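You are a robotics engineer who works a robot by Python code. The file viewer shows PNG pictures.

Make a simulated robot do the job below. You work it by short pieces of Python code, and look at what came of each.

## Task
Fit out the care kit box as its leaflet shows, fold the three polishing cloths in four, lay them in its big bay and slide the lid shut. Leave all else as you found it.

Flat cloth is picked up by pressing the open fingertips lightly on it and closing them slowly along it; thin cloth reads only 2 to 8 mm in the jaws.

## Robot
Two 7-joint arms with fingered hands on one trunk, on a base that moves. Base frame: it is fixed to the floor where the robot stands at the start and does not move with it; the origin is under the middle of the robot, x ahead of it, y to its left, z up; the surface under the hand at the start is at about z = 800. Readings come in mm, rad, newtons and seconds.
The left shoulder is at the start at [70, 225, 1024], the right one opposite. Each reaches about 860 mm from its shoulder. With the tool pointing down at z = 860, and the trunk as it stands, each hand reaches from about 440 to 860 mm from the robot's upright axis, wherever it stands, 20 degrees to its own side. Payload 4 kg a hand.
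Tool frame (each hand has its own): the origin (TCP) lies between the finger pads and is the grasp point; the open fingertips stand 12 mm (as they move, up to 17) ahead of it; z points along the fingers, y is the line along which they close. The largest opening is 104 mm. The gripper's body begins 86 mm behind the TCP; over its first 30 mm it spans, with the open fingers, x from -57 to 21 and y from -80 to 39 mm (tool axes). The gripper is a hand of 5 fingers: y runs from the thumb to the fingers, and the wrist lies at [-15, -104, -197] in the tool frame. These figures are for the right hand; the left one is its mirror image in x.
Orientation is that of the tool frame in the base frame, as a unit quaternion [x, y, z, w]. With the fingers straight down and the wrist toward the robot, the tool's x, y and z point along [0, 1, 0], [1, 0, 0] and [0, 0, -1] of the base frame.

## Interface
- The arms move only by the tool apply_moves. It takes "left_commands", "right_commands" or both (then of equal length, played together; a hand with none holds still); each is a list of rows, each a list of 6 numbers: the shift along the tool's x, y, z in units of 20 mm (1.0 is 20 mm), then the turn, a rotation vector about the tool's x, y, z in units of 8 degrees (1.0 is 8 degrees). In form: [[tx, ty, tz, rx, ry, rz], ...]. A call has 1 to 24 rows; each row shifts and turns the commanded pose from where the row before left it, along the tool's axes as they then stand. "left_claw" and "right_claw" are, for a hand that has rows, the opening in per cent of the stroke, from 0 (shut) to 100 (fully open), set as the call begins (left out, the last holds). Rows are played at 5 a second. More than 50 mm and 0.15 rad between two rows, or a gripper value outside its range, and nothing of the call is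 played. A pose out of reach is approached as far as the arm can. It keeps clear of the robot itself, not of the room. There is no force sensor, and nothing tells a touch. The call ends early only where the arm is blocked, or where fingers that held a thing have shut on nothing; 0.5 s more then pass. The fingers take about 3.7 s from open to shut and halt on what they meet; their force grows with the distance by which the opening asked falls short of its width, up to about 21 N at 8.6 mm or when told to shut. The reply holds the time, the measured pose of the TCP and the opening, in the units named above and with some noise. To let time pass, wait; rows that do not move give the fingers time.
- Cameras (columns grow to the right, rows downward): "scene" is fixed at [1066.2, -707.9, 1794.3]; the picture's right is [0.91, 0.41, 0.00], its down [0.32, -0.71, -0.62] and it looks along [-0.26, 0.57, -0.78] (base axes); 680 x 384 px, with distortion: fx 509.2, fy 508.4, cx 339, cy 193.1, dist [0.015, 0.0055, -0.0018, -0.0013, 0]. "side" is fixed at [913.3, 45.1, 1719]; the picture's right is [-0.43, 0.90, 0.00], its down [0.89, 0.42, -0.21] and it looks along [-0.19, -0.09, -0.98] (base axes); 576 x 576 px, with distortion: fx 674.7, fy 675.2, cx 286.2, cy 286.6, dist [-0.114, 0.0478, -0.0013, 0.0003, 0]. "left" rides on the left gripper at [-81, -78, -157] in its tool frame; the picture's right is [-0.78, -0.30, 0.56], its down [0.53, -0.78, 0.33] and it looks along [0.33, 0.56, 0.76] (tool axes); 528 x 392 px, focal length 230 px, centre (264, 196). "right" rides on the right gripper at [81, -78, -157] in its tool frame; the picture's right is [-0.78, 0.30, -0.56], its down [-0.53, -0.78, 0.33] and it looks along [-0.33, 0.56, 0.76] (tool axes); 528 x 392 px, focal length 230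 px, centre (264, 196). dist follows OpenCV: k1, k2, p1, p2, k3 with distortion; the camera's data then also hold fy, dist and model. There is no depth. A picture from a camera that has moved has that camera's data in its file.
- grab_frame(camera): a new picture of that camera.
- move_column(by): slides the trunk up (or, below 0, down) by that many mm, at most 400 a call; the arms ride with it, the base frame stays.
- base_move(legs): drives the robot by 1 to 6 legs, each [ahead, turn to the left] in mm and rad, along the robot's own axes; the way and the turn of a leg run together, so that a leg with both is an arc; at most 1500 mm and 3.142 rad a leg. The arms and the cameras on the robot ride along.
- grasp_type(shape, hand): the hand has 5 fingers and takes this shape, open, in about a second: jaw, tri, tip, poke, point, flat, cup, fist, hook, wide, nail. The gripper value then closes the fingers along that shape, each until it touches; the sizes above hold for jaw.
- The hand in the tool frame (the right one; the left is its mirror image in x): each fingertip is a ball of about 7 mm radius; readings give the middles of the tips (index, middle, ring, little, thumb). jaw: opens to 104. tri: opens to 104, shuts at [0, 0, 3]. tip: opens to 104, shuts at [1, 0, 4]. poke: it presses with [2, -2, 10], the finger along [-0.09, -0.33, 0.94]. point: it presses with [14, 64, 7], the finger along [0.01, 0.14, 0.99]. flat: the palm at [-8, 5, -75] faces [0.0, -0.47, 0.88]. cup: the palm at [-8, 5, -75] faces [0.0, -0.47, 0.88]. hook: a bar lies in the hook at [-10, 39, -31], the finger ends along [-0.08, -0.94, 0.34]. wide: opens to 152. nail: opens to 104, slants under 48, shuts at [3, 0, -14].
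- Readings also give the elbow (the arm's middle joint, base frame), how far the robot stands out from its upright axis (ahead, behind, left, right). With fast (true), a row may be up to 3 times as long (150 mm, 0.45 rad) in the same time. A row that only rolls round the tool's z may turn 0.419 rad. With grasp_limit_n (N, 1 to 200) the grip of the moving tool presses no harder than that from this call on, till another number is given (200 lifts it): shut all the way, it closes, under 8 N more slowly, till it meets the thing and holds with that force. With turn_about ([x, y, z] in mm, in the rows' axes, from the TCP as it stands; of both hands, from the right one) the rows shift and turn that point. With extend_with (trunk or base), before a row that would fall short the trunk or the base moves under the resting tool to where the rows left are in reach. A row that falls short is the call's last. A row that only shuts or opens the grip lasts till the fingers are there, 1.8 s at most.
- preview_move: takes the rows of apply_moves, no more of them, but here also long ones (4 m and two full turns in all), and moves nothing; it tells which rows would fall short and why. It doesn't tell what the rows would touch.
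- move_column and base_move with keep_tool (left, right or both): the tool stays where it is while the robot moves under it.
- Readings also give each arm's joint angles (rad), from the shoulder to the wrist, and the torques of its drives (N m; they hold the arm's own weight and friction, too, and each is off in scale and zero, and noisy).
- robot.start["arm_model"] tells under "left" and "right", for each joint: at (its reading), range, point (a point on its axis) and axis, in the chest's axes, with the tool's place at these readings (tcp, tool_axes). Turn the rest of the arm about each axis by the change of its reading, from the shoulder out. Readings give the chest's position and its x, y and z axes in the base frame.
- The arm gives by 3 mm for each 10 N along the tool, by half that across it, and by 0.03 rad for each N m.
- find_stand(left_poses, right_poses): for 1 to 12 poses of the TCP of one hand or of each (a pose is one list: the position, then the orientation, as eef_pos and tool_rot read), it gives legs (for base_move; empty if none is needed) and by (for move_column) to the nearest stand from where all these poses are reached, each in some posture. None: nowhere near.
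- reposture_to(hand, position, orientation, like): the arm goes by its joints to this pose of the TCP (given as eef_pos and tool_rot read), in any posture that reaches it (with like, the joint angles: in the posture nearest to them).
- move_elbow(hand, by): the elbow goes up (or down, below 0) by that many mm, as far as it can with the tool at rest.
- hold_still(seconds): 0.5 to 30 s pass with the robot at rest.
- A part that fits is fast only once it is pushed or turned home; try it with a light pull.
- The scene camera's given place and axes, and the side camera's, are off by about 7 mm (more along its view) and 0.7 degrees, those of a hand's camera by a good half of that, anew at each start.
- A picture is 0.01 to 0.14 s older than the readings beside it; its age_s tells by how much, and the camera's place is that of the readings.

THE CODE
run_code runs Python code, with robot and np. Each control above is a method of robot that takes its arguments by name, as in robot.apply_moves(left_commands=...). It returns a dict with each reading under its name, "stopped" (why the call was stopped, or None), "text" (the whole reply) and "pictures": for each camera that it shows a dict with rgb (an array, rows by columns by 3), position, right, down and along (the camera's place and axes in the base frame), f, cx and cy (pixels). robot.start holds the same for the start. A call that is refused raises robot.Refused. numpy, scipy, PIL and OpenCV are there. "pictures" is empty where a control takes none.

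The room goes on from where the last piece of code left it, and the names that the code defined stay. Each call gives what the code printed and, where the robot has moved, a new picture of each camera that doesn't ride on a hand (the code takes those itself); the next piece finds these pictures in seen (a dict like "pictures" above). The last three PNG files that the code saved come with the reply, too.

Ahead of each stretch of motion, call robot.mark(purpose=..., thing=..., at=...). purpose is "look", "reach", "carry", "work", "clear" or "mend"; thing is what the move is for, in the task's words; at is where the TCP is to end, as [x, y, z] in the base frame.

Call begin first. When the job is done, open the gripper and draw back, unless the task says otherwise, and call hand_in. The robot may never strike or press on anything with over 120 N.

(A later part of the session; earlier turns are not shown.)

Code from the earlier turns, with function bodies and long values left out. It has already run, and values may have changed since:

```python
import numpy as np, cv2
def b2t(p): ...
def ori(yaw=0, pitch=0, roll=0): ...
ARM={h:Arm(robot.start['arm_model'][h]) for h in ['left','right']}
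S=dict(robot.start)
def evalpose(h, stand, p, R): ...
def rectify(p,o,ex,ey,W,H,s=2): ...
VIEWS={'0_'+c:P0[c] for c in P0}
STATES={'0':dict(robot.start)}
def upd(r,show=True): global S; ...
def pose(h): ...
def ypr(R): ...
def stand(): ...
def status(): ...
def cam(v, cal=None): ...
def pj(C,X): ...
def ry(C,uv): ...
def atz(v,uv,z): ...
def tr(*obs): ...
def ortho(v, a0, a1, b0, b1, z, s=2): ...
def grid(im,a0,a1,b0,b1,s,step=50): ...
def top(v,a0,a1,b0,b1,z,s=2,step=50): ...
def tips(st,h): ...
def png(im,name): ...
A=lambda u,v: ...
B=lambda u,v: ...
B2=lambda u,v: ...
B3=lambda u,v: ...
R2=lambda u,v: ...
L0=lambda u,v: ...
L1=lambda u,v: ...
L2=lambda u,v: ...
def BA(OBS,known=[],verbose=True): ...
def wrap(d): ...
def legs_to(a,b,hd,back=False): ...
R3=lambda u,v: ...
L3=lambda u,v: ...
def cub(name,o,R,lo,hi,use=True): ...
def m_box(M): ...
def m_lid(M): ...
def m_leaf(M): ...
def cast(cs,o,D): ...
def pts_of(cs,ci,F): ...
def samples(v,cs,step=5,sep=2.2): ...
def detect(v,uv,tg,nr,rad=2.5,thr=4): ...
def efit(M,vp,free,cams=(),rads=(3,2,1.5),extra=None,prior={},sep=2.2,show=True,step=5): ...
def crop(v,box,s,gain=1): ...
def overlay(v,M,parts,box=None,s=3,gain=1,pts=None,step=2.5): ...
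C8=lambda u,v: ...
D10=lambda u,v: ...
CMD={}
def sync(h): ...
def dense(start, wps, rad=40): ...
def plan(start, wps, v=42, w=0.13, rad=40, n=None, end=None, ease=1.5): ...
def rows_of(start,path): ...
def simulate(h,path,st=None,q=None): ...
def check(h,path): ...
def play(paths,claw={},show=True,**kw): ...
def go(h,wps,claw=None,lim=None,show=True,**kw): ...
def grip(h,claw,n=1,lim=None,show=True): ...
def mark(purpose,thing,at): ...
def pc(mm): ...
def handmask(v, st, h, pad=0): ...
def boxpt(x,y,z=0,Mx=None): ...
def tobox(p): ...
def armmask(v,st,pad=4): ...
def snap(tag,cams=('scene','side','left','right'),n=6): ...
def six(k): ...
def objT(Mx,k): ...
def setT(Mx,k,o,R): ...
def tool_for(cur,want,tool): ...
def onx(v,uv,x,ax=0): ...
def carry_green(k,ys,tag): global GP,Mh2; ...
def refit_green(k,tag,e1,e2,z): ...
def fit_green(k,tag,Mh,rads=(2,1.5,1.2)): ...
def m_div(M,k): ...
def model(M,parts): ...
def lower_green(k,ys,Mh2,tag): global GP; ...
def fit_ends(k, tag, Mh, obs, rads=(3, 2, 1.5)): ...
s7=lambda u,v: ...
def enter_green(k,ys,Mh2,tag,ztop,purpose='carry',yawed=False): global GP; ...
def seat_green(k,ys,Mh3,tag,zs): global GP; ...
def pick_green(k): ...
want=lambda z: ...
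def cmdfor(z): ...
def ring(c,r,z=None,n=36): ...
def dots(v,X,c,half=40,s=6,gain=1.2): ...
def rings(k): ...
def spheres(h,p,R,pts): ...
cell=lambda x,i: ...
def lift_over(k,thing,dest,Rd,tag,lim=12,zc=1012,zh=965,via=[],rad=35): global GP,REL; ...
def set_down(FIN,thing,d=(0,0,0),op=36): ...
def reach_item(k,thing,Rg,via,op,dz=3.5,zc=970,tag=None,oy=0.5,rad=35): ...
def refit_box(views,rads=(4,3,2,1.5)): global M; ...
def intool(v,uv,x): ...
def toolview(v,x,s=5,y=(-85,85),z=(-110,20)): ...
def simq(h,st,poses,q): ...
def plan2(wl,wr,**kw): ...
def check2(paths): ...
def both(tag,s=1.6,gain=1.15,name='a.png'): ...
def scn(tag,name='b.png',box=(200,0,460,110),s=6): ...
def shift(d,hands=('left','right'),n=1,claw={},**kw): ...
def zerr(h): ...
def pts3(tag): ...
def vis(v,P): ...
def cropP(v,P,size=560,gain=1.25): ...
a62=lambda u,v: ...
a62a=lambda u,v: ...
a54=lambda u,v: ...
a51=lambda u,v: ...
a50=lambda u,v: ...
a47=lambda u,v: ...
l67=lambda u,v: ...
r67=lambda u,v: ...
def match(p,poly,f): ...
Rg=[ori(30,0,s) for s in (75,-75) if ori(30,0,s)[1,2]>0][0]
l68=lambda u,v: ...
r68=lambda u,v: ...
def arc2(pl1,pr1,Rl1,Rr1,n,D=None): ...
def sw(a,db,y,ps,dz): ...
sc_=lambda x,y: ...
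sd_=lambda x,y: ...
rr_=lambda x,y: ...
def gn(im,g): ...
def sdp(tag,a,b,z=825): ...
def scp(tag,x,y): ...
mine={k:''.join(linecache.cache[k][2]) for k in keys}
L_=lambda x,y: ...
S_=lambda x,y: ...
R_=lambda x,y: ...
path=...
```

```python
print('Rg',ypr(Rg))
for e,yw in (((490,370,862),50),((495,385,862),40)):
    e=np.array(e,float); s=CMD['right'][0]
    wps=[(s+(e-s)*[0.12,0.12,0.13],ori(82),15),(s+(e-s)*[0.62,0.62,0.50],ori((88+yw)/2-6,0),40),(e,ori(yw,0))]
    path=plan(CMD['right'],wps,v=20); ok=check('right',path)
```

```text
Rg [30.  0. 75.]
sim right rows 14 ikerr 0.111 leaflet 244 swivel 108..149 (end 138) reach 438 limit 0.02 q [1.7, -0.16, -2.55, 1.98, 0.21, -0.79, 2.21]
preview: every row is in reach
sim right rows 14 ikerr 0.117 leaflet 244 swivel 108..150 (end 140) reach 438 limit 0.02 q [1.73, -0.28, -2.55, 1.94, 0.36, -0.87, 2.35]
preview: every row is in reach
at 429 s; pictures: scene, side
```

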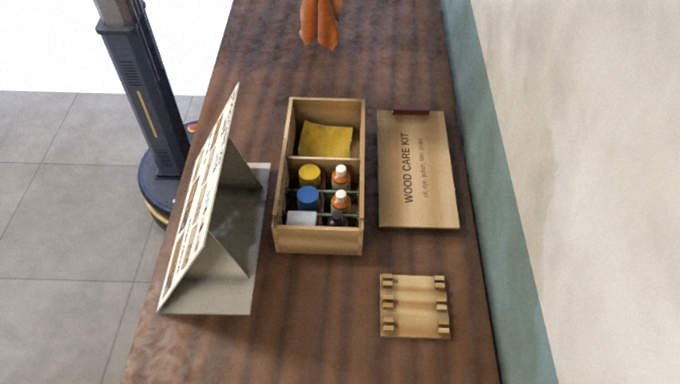

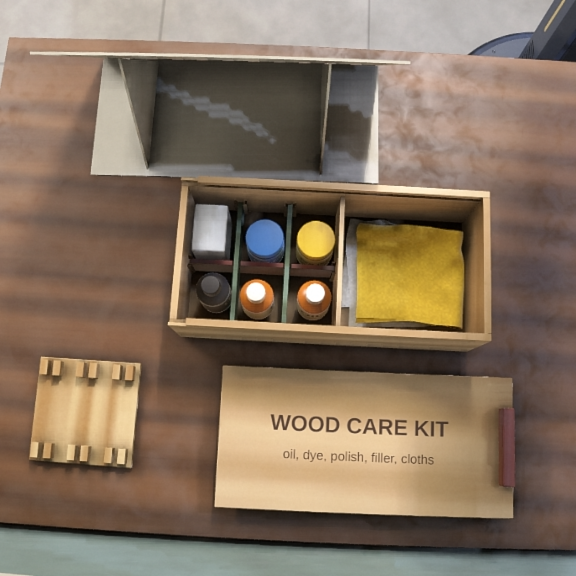

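```python
for e,yw,pe,ro in (((495,375,865),45,0,25),((495,375,865),45,20,0),((495,375,865),45,20,15),((495,375,865),30,25,10),((500,360,865),60,0,25),((500,380,865),45,0,-20)):
    e=np.array(e,float); s=CMD['right'][0]
    wps=[(s+(e-s)*[0.12,0.12,0.13],ori(80,pe*.2,ro*.2),15),(s+(e-s)*[0.62,0.62,0.50],ori((88+yw)/2-6,pe*.7,ro*.7),40),(e,ori(yw,pe,ro))]
    path=plan(CMD['right'],wps,v=20); print(e,yw,pe,ro); simulate('right',path)
```

```text
[495. 375. 865.] 45 0 25
sim right rows 14 ikerr 0.017 leaflet 242 swivel 107..142 (end 134) reach 441 limit 0.02 q [1.62, 0.08, -2.55, 1.88, -0.33, -0.46, 2.75]
[495. 375. 865.] 45 20 0
sim right rows 13 ikerr 0.131 leaflet 72 swivel 1..111 (end 45) reach 436 limit 0.02 q [-0.5, -0.38, -0.34, 2.02, -2.84, 0.87, 2.24]
[495. 375. 865.] 45 20 15
sim right rows 13 ikerr 0.005 leaflet 237 swivel 107..141 (end 126) reach 438 limit 0.02 q [1.45, 0.14, -2.54, 1.98, -0.5, -0.94, 2.49]
[495. 375. 865.] 30 25 10
sim right rows 14 ikerr 0.012 leaflet 237 swivel 107..142 (end 115) reach 438 limit 0.02 q [1.34, 0.03, -2.52, 2.0, -0.29, -1.4, 2.42]
[500. 360. 865.] 60 0 25
sim right rows 13 ikerr 0.000 leaflet 242 swivel 108..133 (end 132) reach 441 limit 0.02 q [1.6, 0.17, -2.5, 1.78, -0.83, -0.15, 2.98]
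[500. 380. 865.] 45 0 -20
sim right rows 13 ikerr 0.128 leaflet 247 swivel 109..152 (end 135) reach 434 limit 0.02 q [1.68, -0.38, -2.48, 1.9, 0.59, -1.14, 1.97]
at 429 s; pictures: none, as the robot has not moved
```

```python
for s1,e,yw,ro in (((705,275,1048),(560,335,865),80,0),((705,275,1048),(560,335,865),75,15),((690,280,1048),(545,340,865),80,15)):
    e=np.array(e,float); s=np.array(s1,float)
    wps=[(s,ori(90),12),(s+(e-s)*[0.10,0.10,0.14],ori(90,0,ro*.2),15),(s+(e-s)*[0.62,0.62,0.52],ori((90+yw)/2,0,ro*.7),40),(e,ori(yw,0,ro))]
    path=plan(CMD['right'],wps,v=20); print(s1,e,yw,ro); simulate('right',path)
```

```text
(705, 275, 1048) [560. 335. 865.] 80 0
sim right rows 18 ikerr 0.015 leaflet 80 swivel 68..120 (end 68) reach 512 limit 0.02 q [0.86, 0.47, -1.41, 1.74, -2.12, 0.86, 2.98]
(705, 275, 1048) [560. 335. 865.] 75 15
sim right rows 18 ikerr 0.000 leaflet 186 swivel 101..111 (end 111) reach 518 limit 0.15 q [1.42, 0.36, -2.13, 1.6, -1.24, 0.34, 2.85]
(690, 280, 1048) [545. 340. 865.] 80 15
sim right rows 18 ikerr 0.000 leaflet 182 swivel 102..109 (end 109) reach 505 limit 0.24 q [1.39, 0.36, -2.1, 1.6, -1.22, 0.39, 2.76]
at 429 s; pictures: none, as the robot has not moved
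```

```python
for e,yw,ro in (((475,350,868),88,25),((475,350,868),80,30),((480,365,868),85,30)):
    e=np.array(e,float); s=CMD['right'][0]
    wps=[(s+(e-s)*[0.12,0.12,0.14],ori(88,0,ro*.2),15),(s+(e-s)*[0.62,0.62,0.52],ori((88+yw)/2,0,ro*.7),40),(e,ori(yw,0,ro))]
    path=plan(CMD['right'],wps,v=20); print(e,yw,ro); simulate('right',path)
```

```text
[475. 350. 868.] 88 25
sim right rows 14 ikerr 0.000 leaflet 163 swivel 101..107 (end 101) reach 468 limit 0.32 q [1.29, 0.35, -2.01, 1.63, -1.09, 0.55, 2.62]
[475. 350. 868.] 80 30
sim right rows 14 ikerr 0.000 leaflet 149 swivel 101..107 (end 101) reach 467 limit 0.28 q [1.26, 0.39, -2.0, 1.64, -1.05, 0.5, 2.69]
[480. 365. 868.] 85 30
sim right rows 14 ikerr 0.000 leaflet 163 swivel 99..107 (end 99) reach 487 limit 0.34 q [1.24, 0.32, -1.96, 1.54, -1.0, 0.61, 2.6]
at 429 s; pictures: none, as the robot has not moved
```

```python
e=np.array((475,358,868.)); s=CMD['right'][0]; yw,ro=86,26
wps=[(s+(e-s)*[0.12,0.12,0.14],ori(88,0,ro*.2),15),(s+(e-s)*[0.62,0.62,0.52],ori(87,0,ro*.7),40),(e,ori(yw,0,ro))]
path=plan(CMD['right'],wps,v=20)
mark("mend","orange polishing cloth",e)
if check('right',path):
    play({'right':path})
    snap('106',['right','scene','left'])
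    both('106'); scn('106')
```

```text
sim right rows 14 ikerr 0.000 leaflet 166 swivel 101..107 (end 101) reach 470 limit 0.30 q [1.29, 0.34, -2.01, 1.62, -1.09, 0.53, 2.65]
preview: every row is in reach
t 432.1 stand [ 137.2  285.9    2.1 1289.8]
  right [475.  358.8 870.7] [86.1  0.2 26.1] err [-0.   0.8  2.7] [0.2 0.1 0.1] w 0.0 elb [ 520.9  -18.6 1194. ] q [1.29, 0.34, -2.01, 1.62, -1.08, 0.54, 2.65]
at 432 s; pictures: scene, side, a.png, b.png
```

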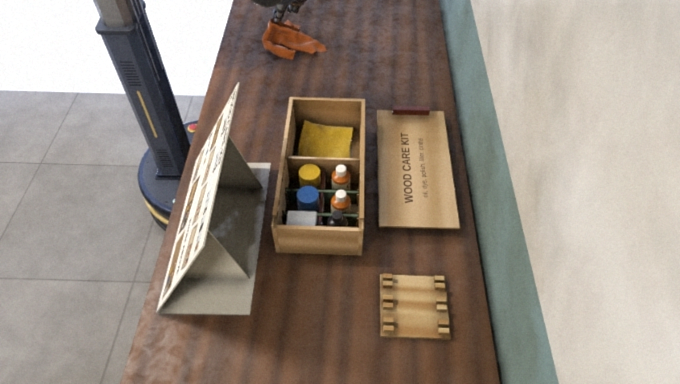

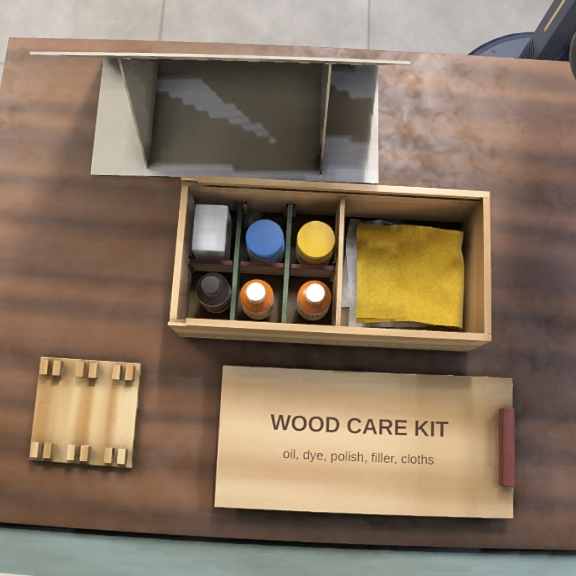

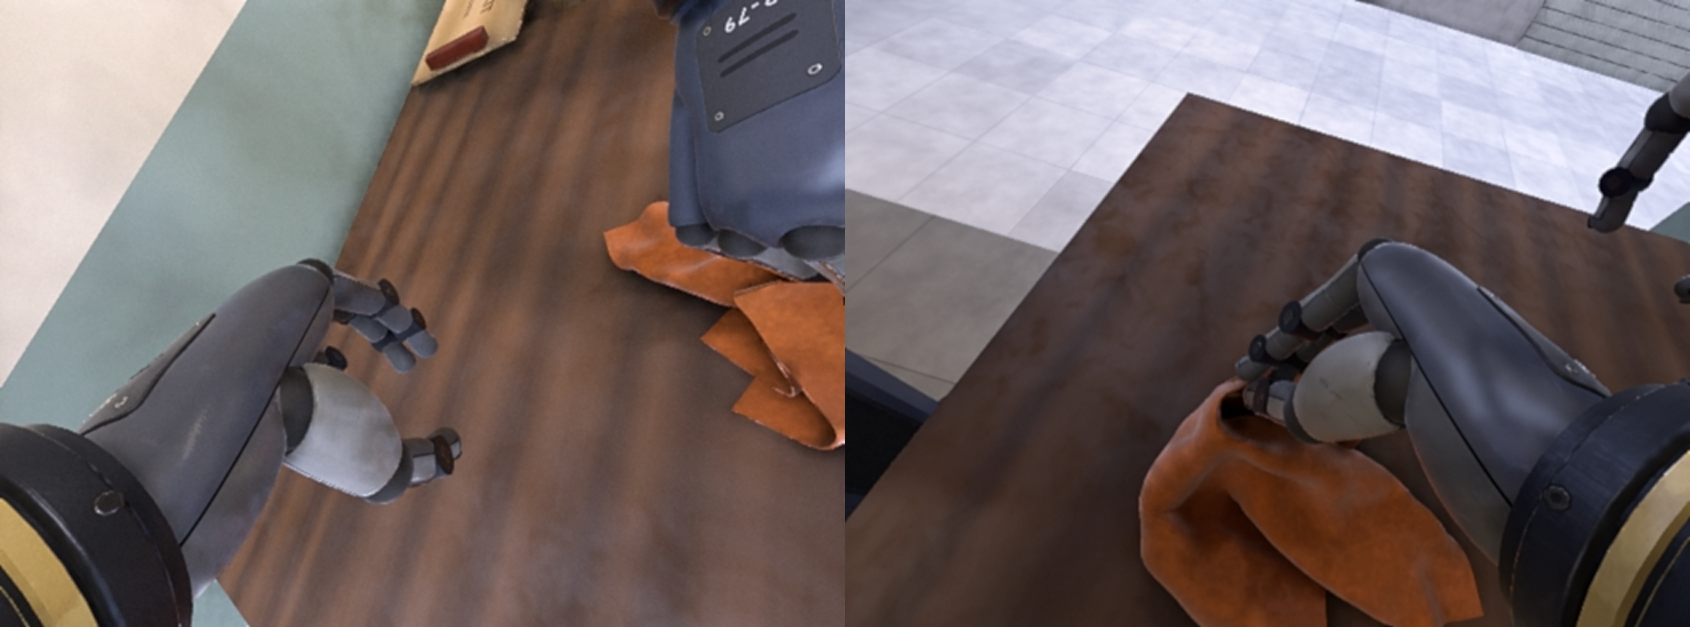

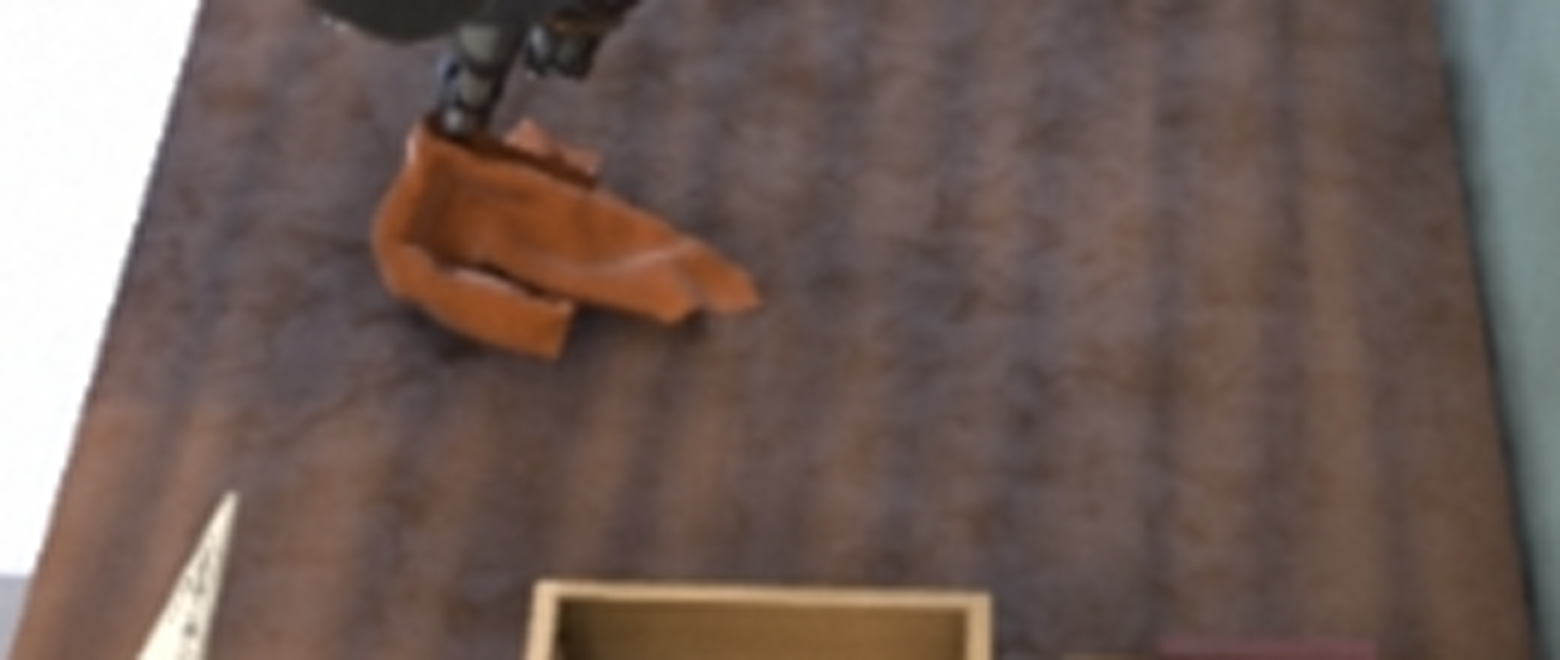

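```python
ims=[gn(top(v,440,680,210,470,803,s=2.4,step=20),1.2) for v in ('106_left','106_scene','106_right')]
png(np.hstack(ims),'a.png')
png(crop('106_left',(365,110,528,295),6,1.3),'b.png')
png(crop('106_right',(170,220,420,392),5,1.4),'c.png')
```

```text
at 432 s; pictures: a.png, b.png, c.png
```

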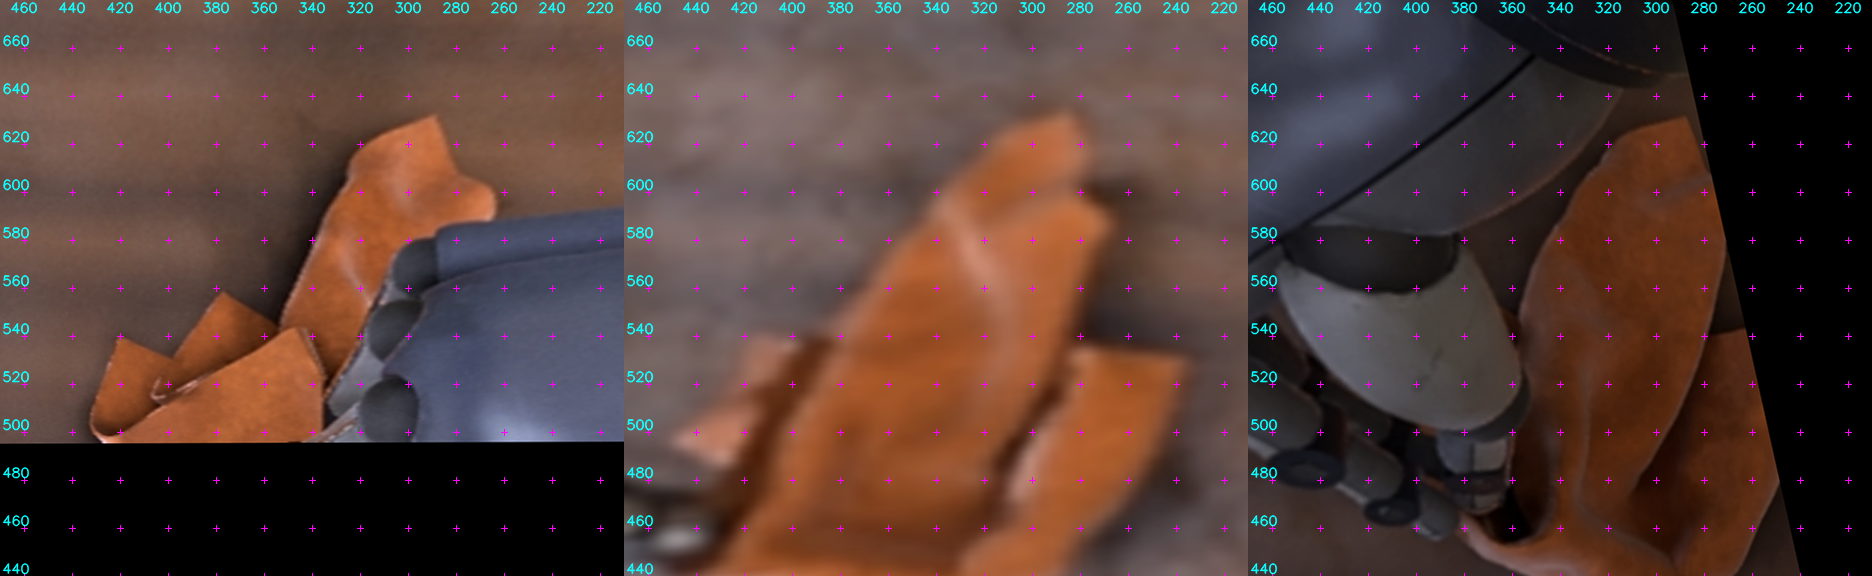

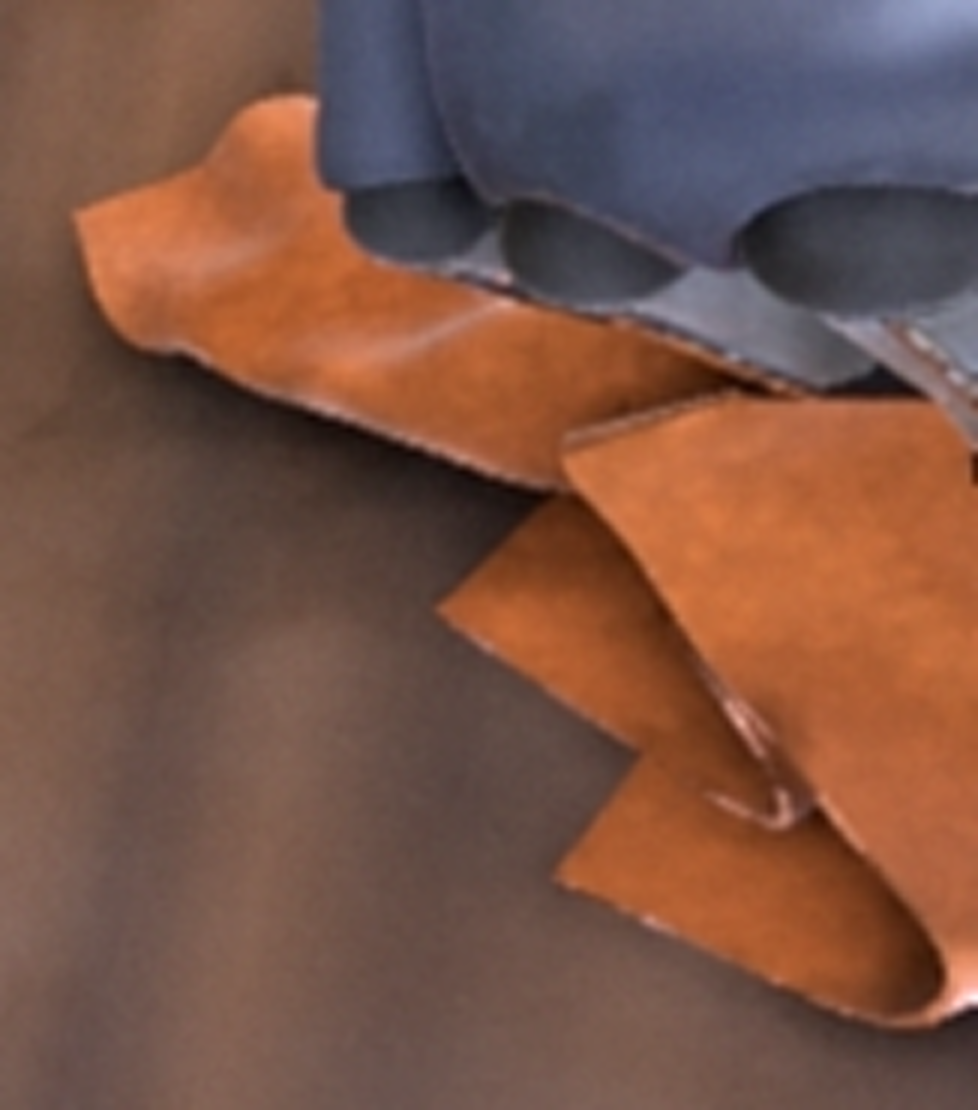

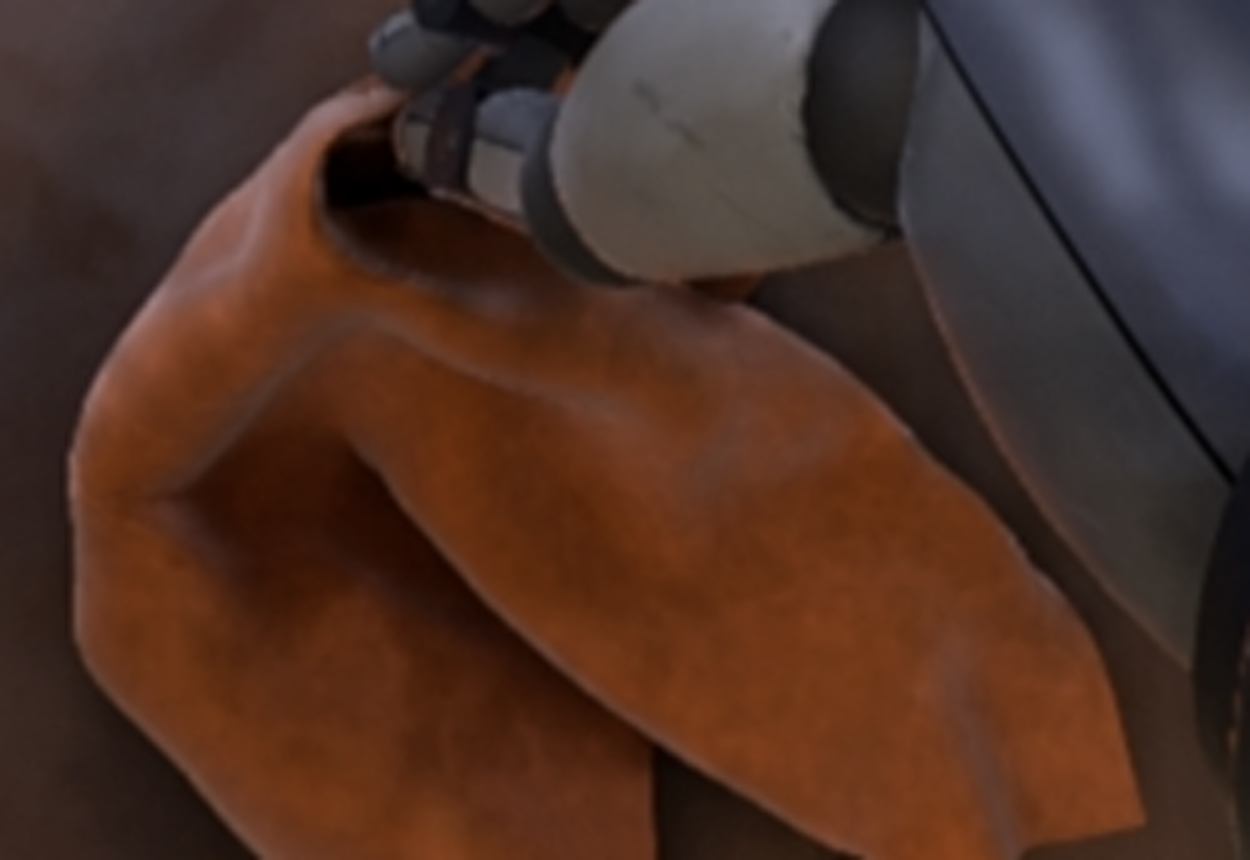

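```python
p1=plan(CMD['right'],[((472,322,845),ori(76,0,22))],v=14)
p2=plan(p1[-1],[((474,318,895),ori(72,0,18),25),((570,235,925),ori(45,0,8))],v=28)
simulate('right',p1+p2)
if check('right',p1+p2):
    play({'right':p1},show=False)
    mark("clear","orange polishing cloth",(570,235,925))
    play({'right':[p1[-1]]*3+p2},{'right':pc(36)})
    snap('107',['right','scene','left'])
    both('107'); 
    ims=[gn(top(v,420,680,200,460,803,s=2.4,step=20),1.2) for v in ('107_left','107_scene','107_right')]
    png(np.hstack(ims),'b.png')
```

```text
sim right rows 13 ikerr 0.059 leaflet 163 swivel 102..136 (end 133) reach 467 limit 0.02 q [1.84, 0.49, -2.55, 2.07, 0.18, -0.4, 1.89]
sim right rows 13 ikerr 0.059 leaflet 163 swivel 102..136 (end 133) reach 467 limit 0.02 q [1.84, 0.49, -2.55, 2.07, 0.18, -0.4, 1.89]
preview: every row is in reach
t 437.2 stand [ 137.2  285.8    2.1 1291.4]
  right [570.2 235.2 927.2] [45.3 -0.3  8.2] err [0.2 0.2 2.2] [-0.1  0.4  0.3] w 34.7 elb [ 511.1  -65.4 1360. ] q [1.86, 0.47, -2.56, 2.06, 0.16, -0.38, 1.93]
at 437 s; pictures: scene, side, a.png, b.png
```

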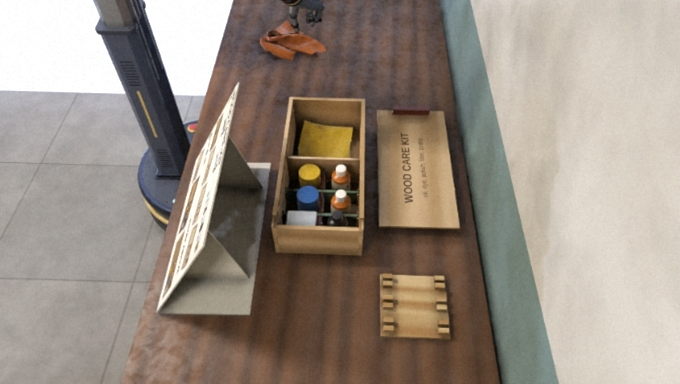

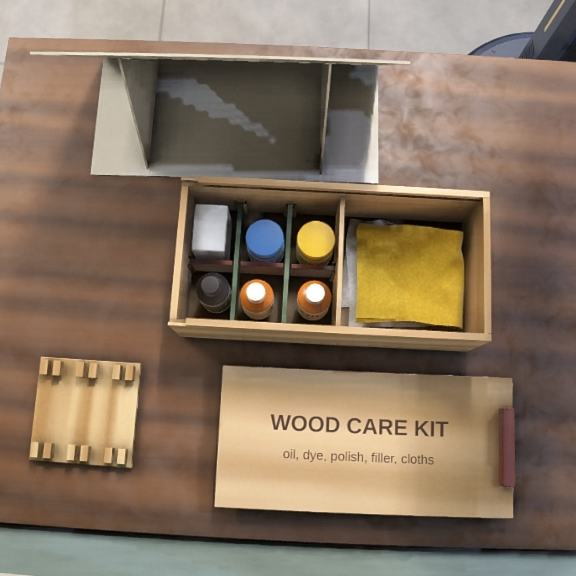

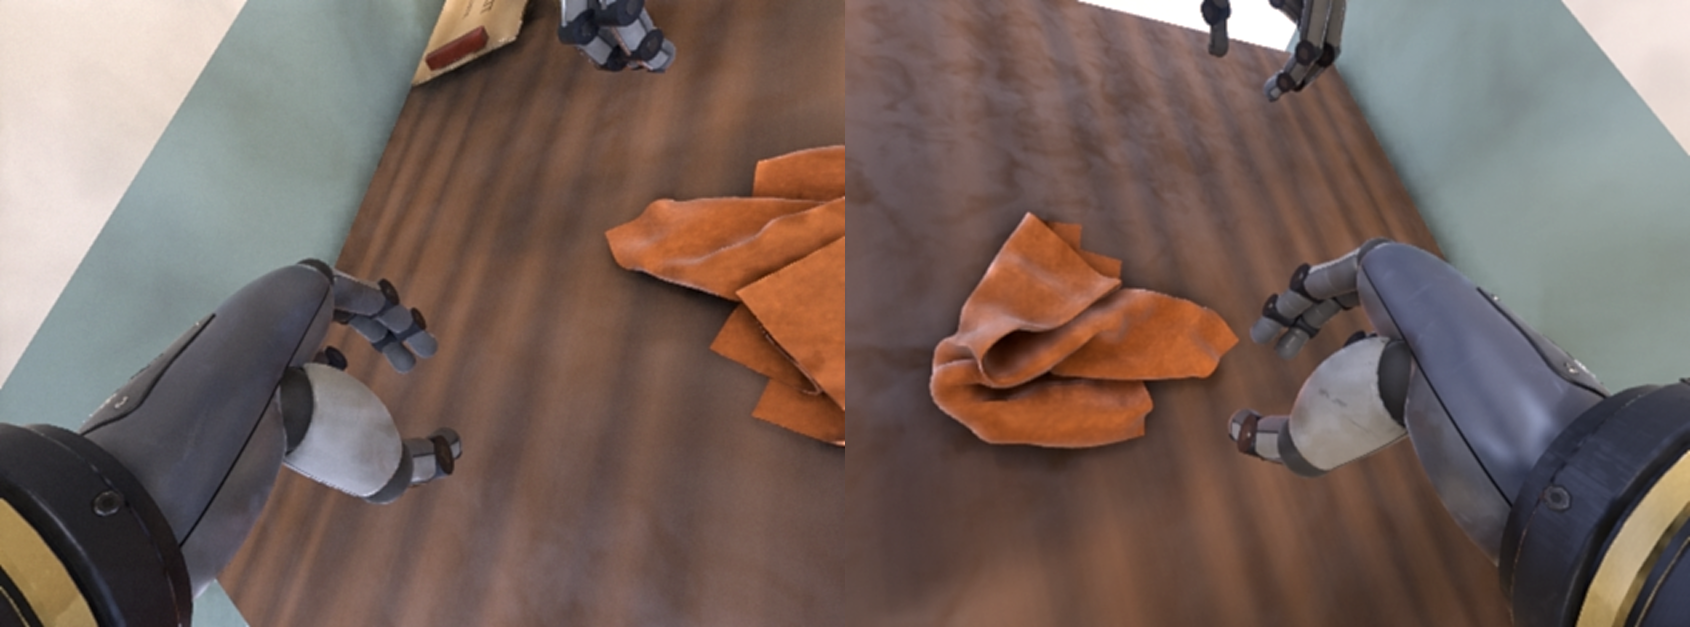

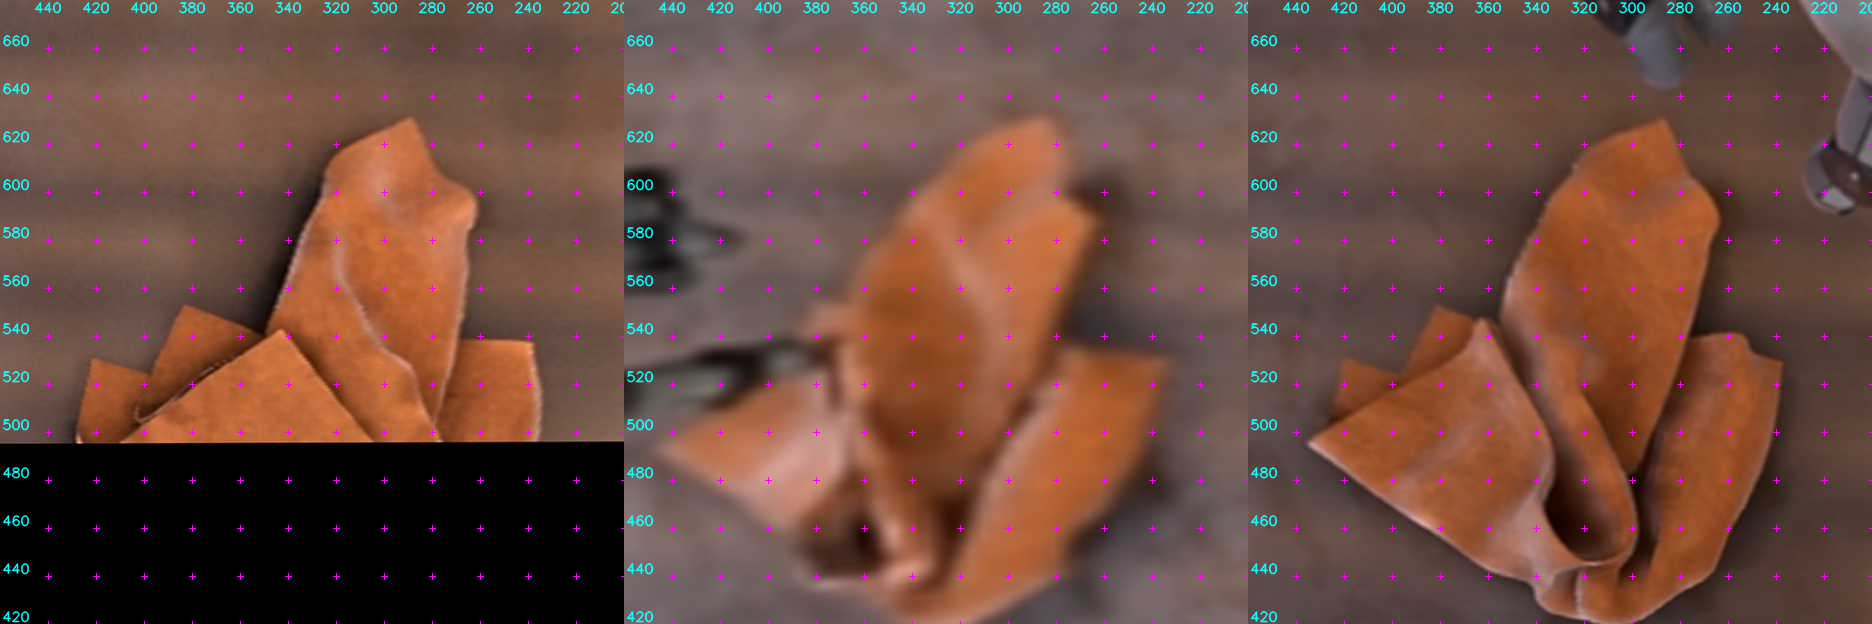

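```python
for t in ('64','65','66','67','68','69','70','71','72'):
    st=STATES[t]; print(t,[ (h,np.round(b2t(st[h+'_eef_pos'])).tolist(),st[h+'_grip_width']) for h in ('left','right')])
rows=[np.hstack([VIEWS[t+'_'+c]['rgb'] for t in ('64','67','70')]) for c in ('left','right')]
png(np.vstack(rows),'a.png')
print(mine['code109'][:1200]); print(mine['code120'][:1500])
```

```text
64 [('left', [458.0, 592.0, 813.0], 0.0), ('right', [568.0, 497.0, 819.0], 0.0)]
65 [('left', [509.0, 592.0, 890.0], 0.0), ('right', [601.0, 442.0, 896.0], 0.0)]
66 [('left', [689.0, 545.0, 1200.0], 0.0), ('right', [621.0, 377.0, 926.0], 50.2)]
67 [('left', [689.0, 545.0, 1200.0], 0.0), ('right', [621.0, 376.0, 926.0], 50.2)]
68 [('left', [689.0, 545.0, 1200.0], 0.0), ('right', [664.0, 466.0, 987.0], 38.1)]
69 [('left', [689.0, 545.0, 1200.0], 0.0), ('right', [664.0, 466.0, 987.0], 38.1)]
70 [('left', [689.0, 545.0, 1200.0], 0.0), ('right', [635.0, 521.0, 967.0], 0.0)]
71 [('left', [770.0, 554.0, 1100.0], 0.0), ('right', [772.0, 319.0, 1101.0], 0.0)]
72 [('left', [770.0, 554.0, 1100.0], 0.0), ('right', [772.0, 319.0, 1101.0], 0.0)]
wl=[([500,615,895],ori(0,0),40),([457,594,862],ori(12))]
wr=[([610,330,935],ori(60,0),60),([580,485,885],ori(76))]
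paths=plan2(wl,wr,v=36)
ok=check2(paths)
ql=simulate('left',paths['left']);qr=simulate('right',paths['right'])
simulate('left',plan(paths['left'][-1],[([457,592,811],ori(12))]),q=ql)
simulate('right',plan(paths['right'][-1],[([578,497,820],ori(76))]),q=qr)
for s in (75,-75): print(s,ori(30,0,s)[:,2].round(2),ori(30,0,s)[:,1].round(2))
Rg=[ori(30,0,s) for s in (75,-75) if ori(30,0,s)[1,2]>0][0]
Tg=np.array([633,515,970.])
pre=Tg-60*Rg[:,2]; print(pre,ypr(Rg))
path=plan(CMD['right'],[(pre-25*Rg[:,2],Rg,20),(pre,Rg)],v=25,w=0.13)
ok=check('right',path); q=simulate('right',path); simulate('right',plan(path[-1],[(Tg,Rg)]),q=q)
at 437 s; pictures: a.png
```

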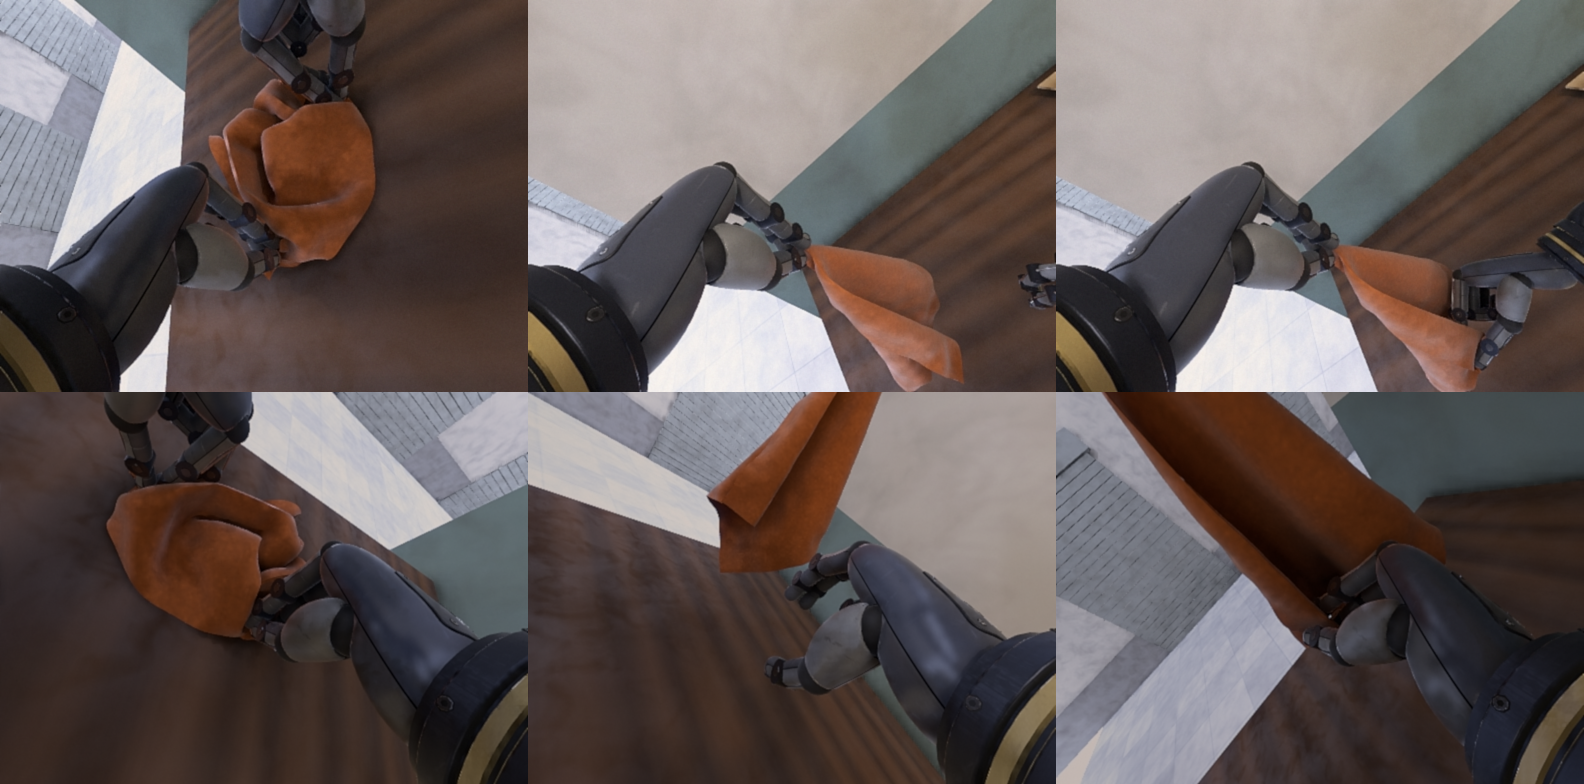

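```python
ll,rr,sc=pts3('107')
print(tr(ll((605,232)),rr((1238,340))))
tip=np.array([630,287.]); yw=-15; u=np.array([np.cos(np.radians(-22)),np.sin(np.radians(-22))])
g=np.r_[tip-11*u,810.3]; print(g)
p1=plan(CMD['right'],[(g+[0,0,45],ori(yw),25),(g,ori(yw))],v=28,end=(12,6))
q=simulate('right',p1); ok=check('right',p1)
p2=plan(p1[-1],[(g+[0,0,60],ori(yw),20),((640,235,1030),ori(-3,8),80),((690,160,1200),ori(12,18))],v=30)
q=simulate('right',p2,q=q)
print(S['left_joint angles'])
```

```text
(array([631.5, 287.1, 800.3]), [0.1, 0.1])
[619.8 291.1 810.3]
sim right rows 15 ikerr 0.000 leaflet 241 swivel 119..133 (end 119) reach 478 limit 0.02 q [1.41, 0.02, -2.35, 1.59, 0.72, -1.2, 2.37]
sim right rows 15 ikerr 0.000 leaflet 241 swivel 119..133 (end 119) reach 478 limit 0.02 q [1.41, 0.02, -2.35, 1.59, 0.72, -1.2, 2.37]
preview: every row is in reach
sim right rows 16 ikerr 0.000 leaflet 268 swivel 119..126 (end 122) reach 472 limit 0.23 q [2.41, 0.74, -2.34, 2.18, 0.91, -0.83, 1.59]
[1.375, 0.946, -1.845, 1.791, 1.346, -0.445, 0.003]
at 437 s; pictures: scene, side
```

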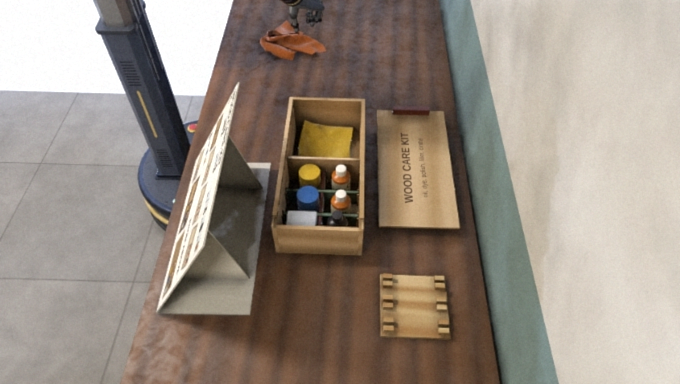

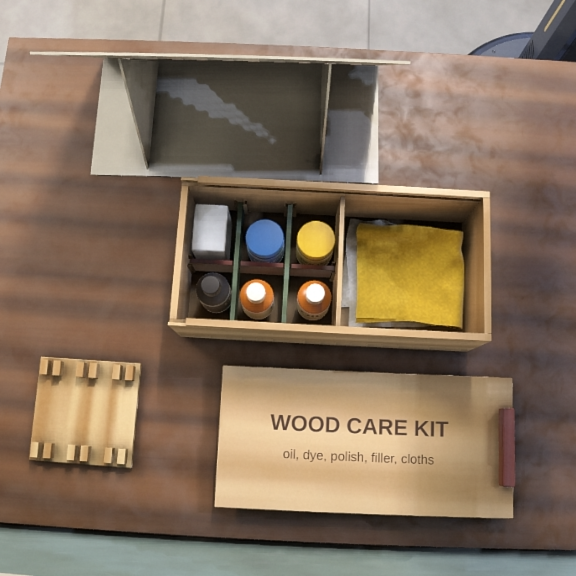

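```python
g=np.r_[np.array([631,287.])-11*u,810.0]
p1=plan(CMD['right'],[(g+[0,0,45],ori(yw),25),(g,ori(yw))],v=28,end=(12,6))
mark("mend","orange polishing cloth",g)
play({'right':p1},{'right':pc(40)})
print(tips(S,'right'))
snap('108',['right','left']); both('108')
```

```text
t 440.7 stand [ 137.1  285.9    2.1 1290. ]
  right [620.7 292.  812.9] [-14.7  -0.3   0. ] err [-0.1  0.9  2.9] [0.1 0.3 0.3] w 38.2 elb [ 516.1   29.9 1157. ] q [1.18, 0.19, -2.01, 1.59, 0.51, -1.38, 2.1]
[[648.6 294.5 809.6]
 [644.2 276.3 807.6]
 [608.1 269.4 869.2]
 [603.8 259.1 874.9]
 [593.6 298.7 809.6]]
at 441 s; pictures: scene, side, a.png
```

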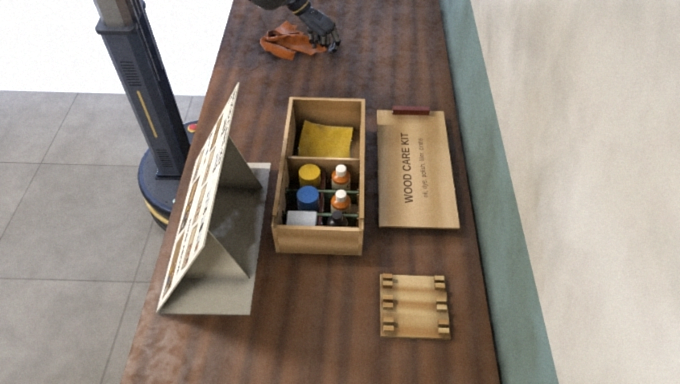

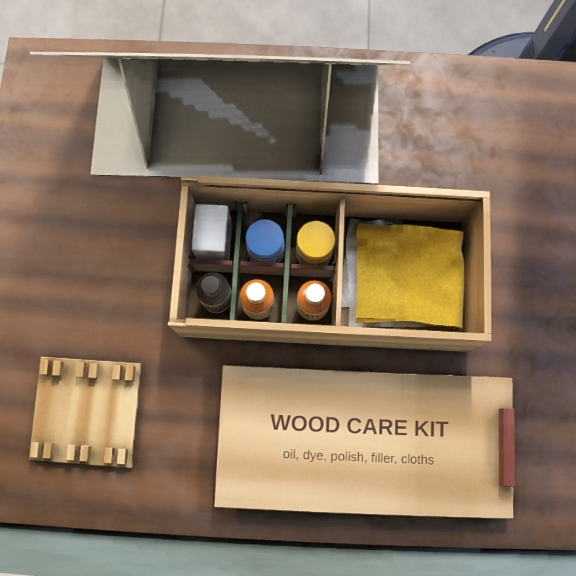

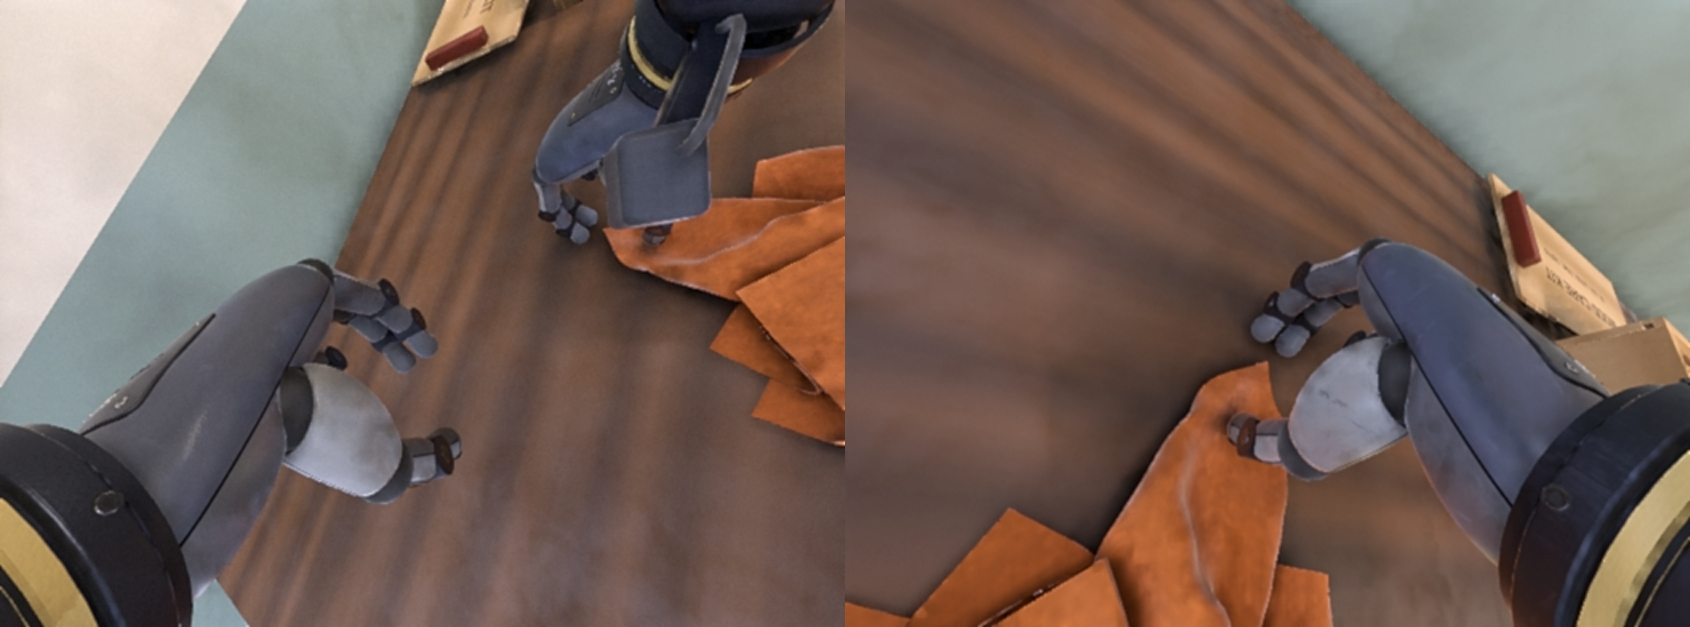

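```python
p0,R0=CMD['right']
play({'right':[(p0+[0,0,-0.4],R0)]*8},{'right':0},True,grasp_limit_n=12)
go('right',[((615,290,866),ori(-13,3))],v=18)
snap('109',['right','left']); both('109')
```

```text
t 444.2 stand [ 136.7  286.     2.1 1290. ]
  right [620.5 292.3 813.2] [-14.7  -0.2   0.1] err [-0.3  1.2  3.6] [0.2 0.2 0.3] w 0.0 elb [ 516.1   29.9 1157. ] q [1.18, 0.19, -2.01, 1.59, 0.51, -1.38, 2.1]
t 445.6 stand [ 137.1  285.9    2.1 1291.2]
  right [615.2 290.7 868.7] [-13.3   2.7   0.2] err [0.2 0.7 2.7] [ 0.2  0.3 -0.3] w 0.0 elb [ 525.1   17.6 1186. ] q [1.27, 0.23, -1.98, 1.77, 0.52, -1.5, 2.11]
at 446 s; pictures: scene, side, a.png
```

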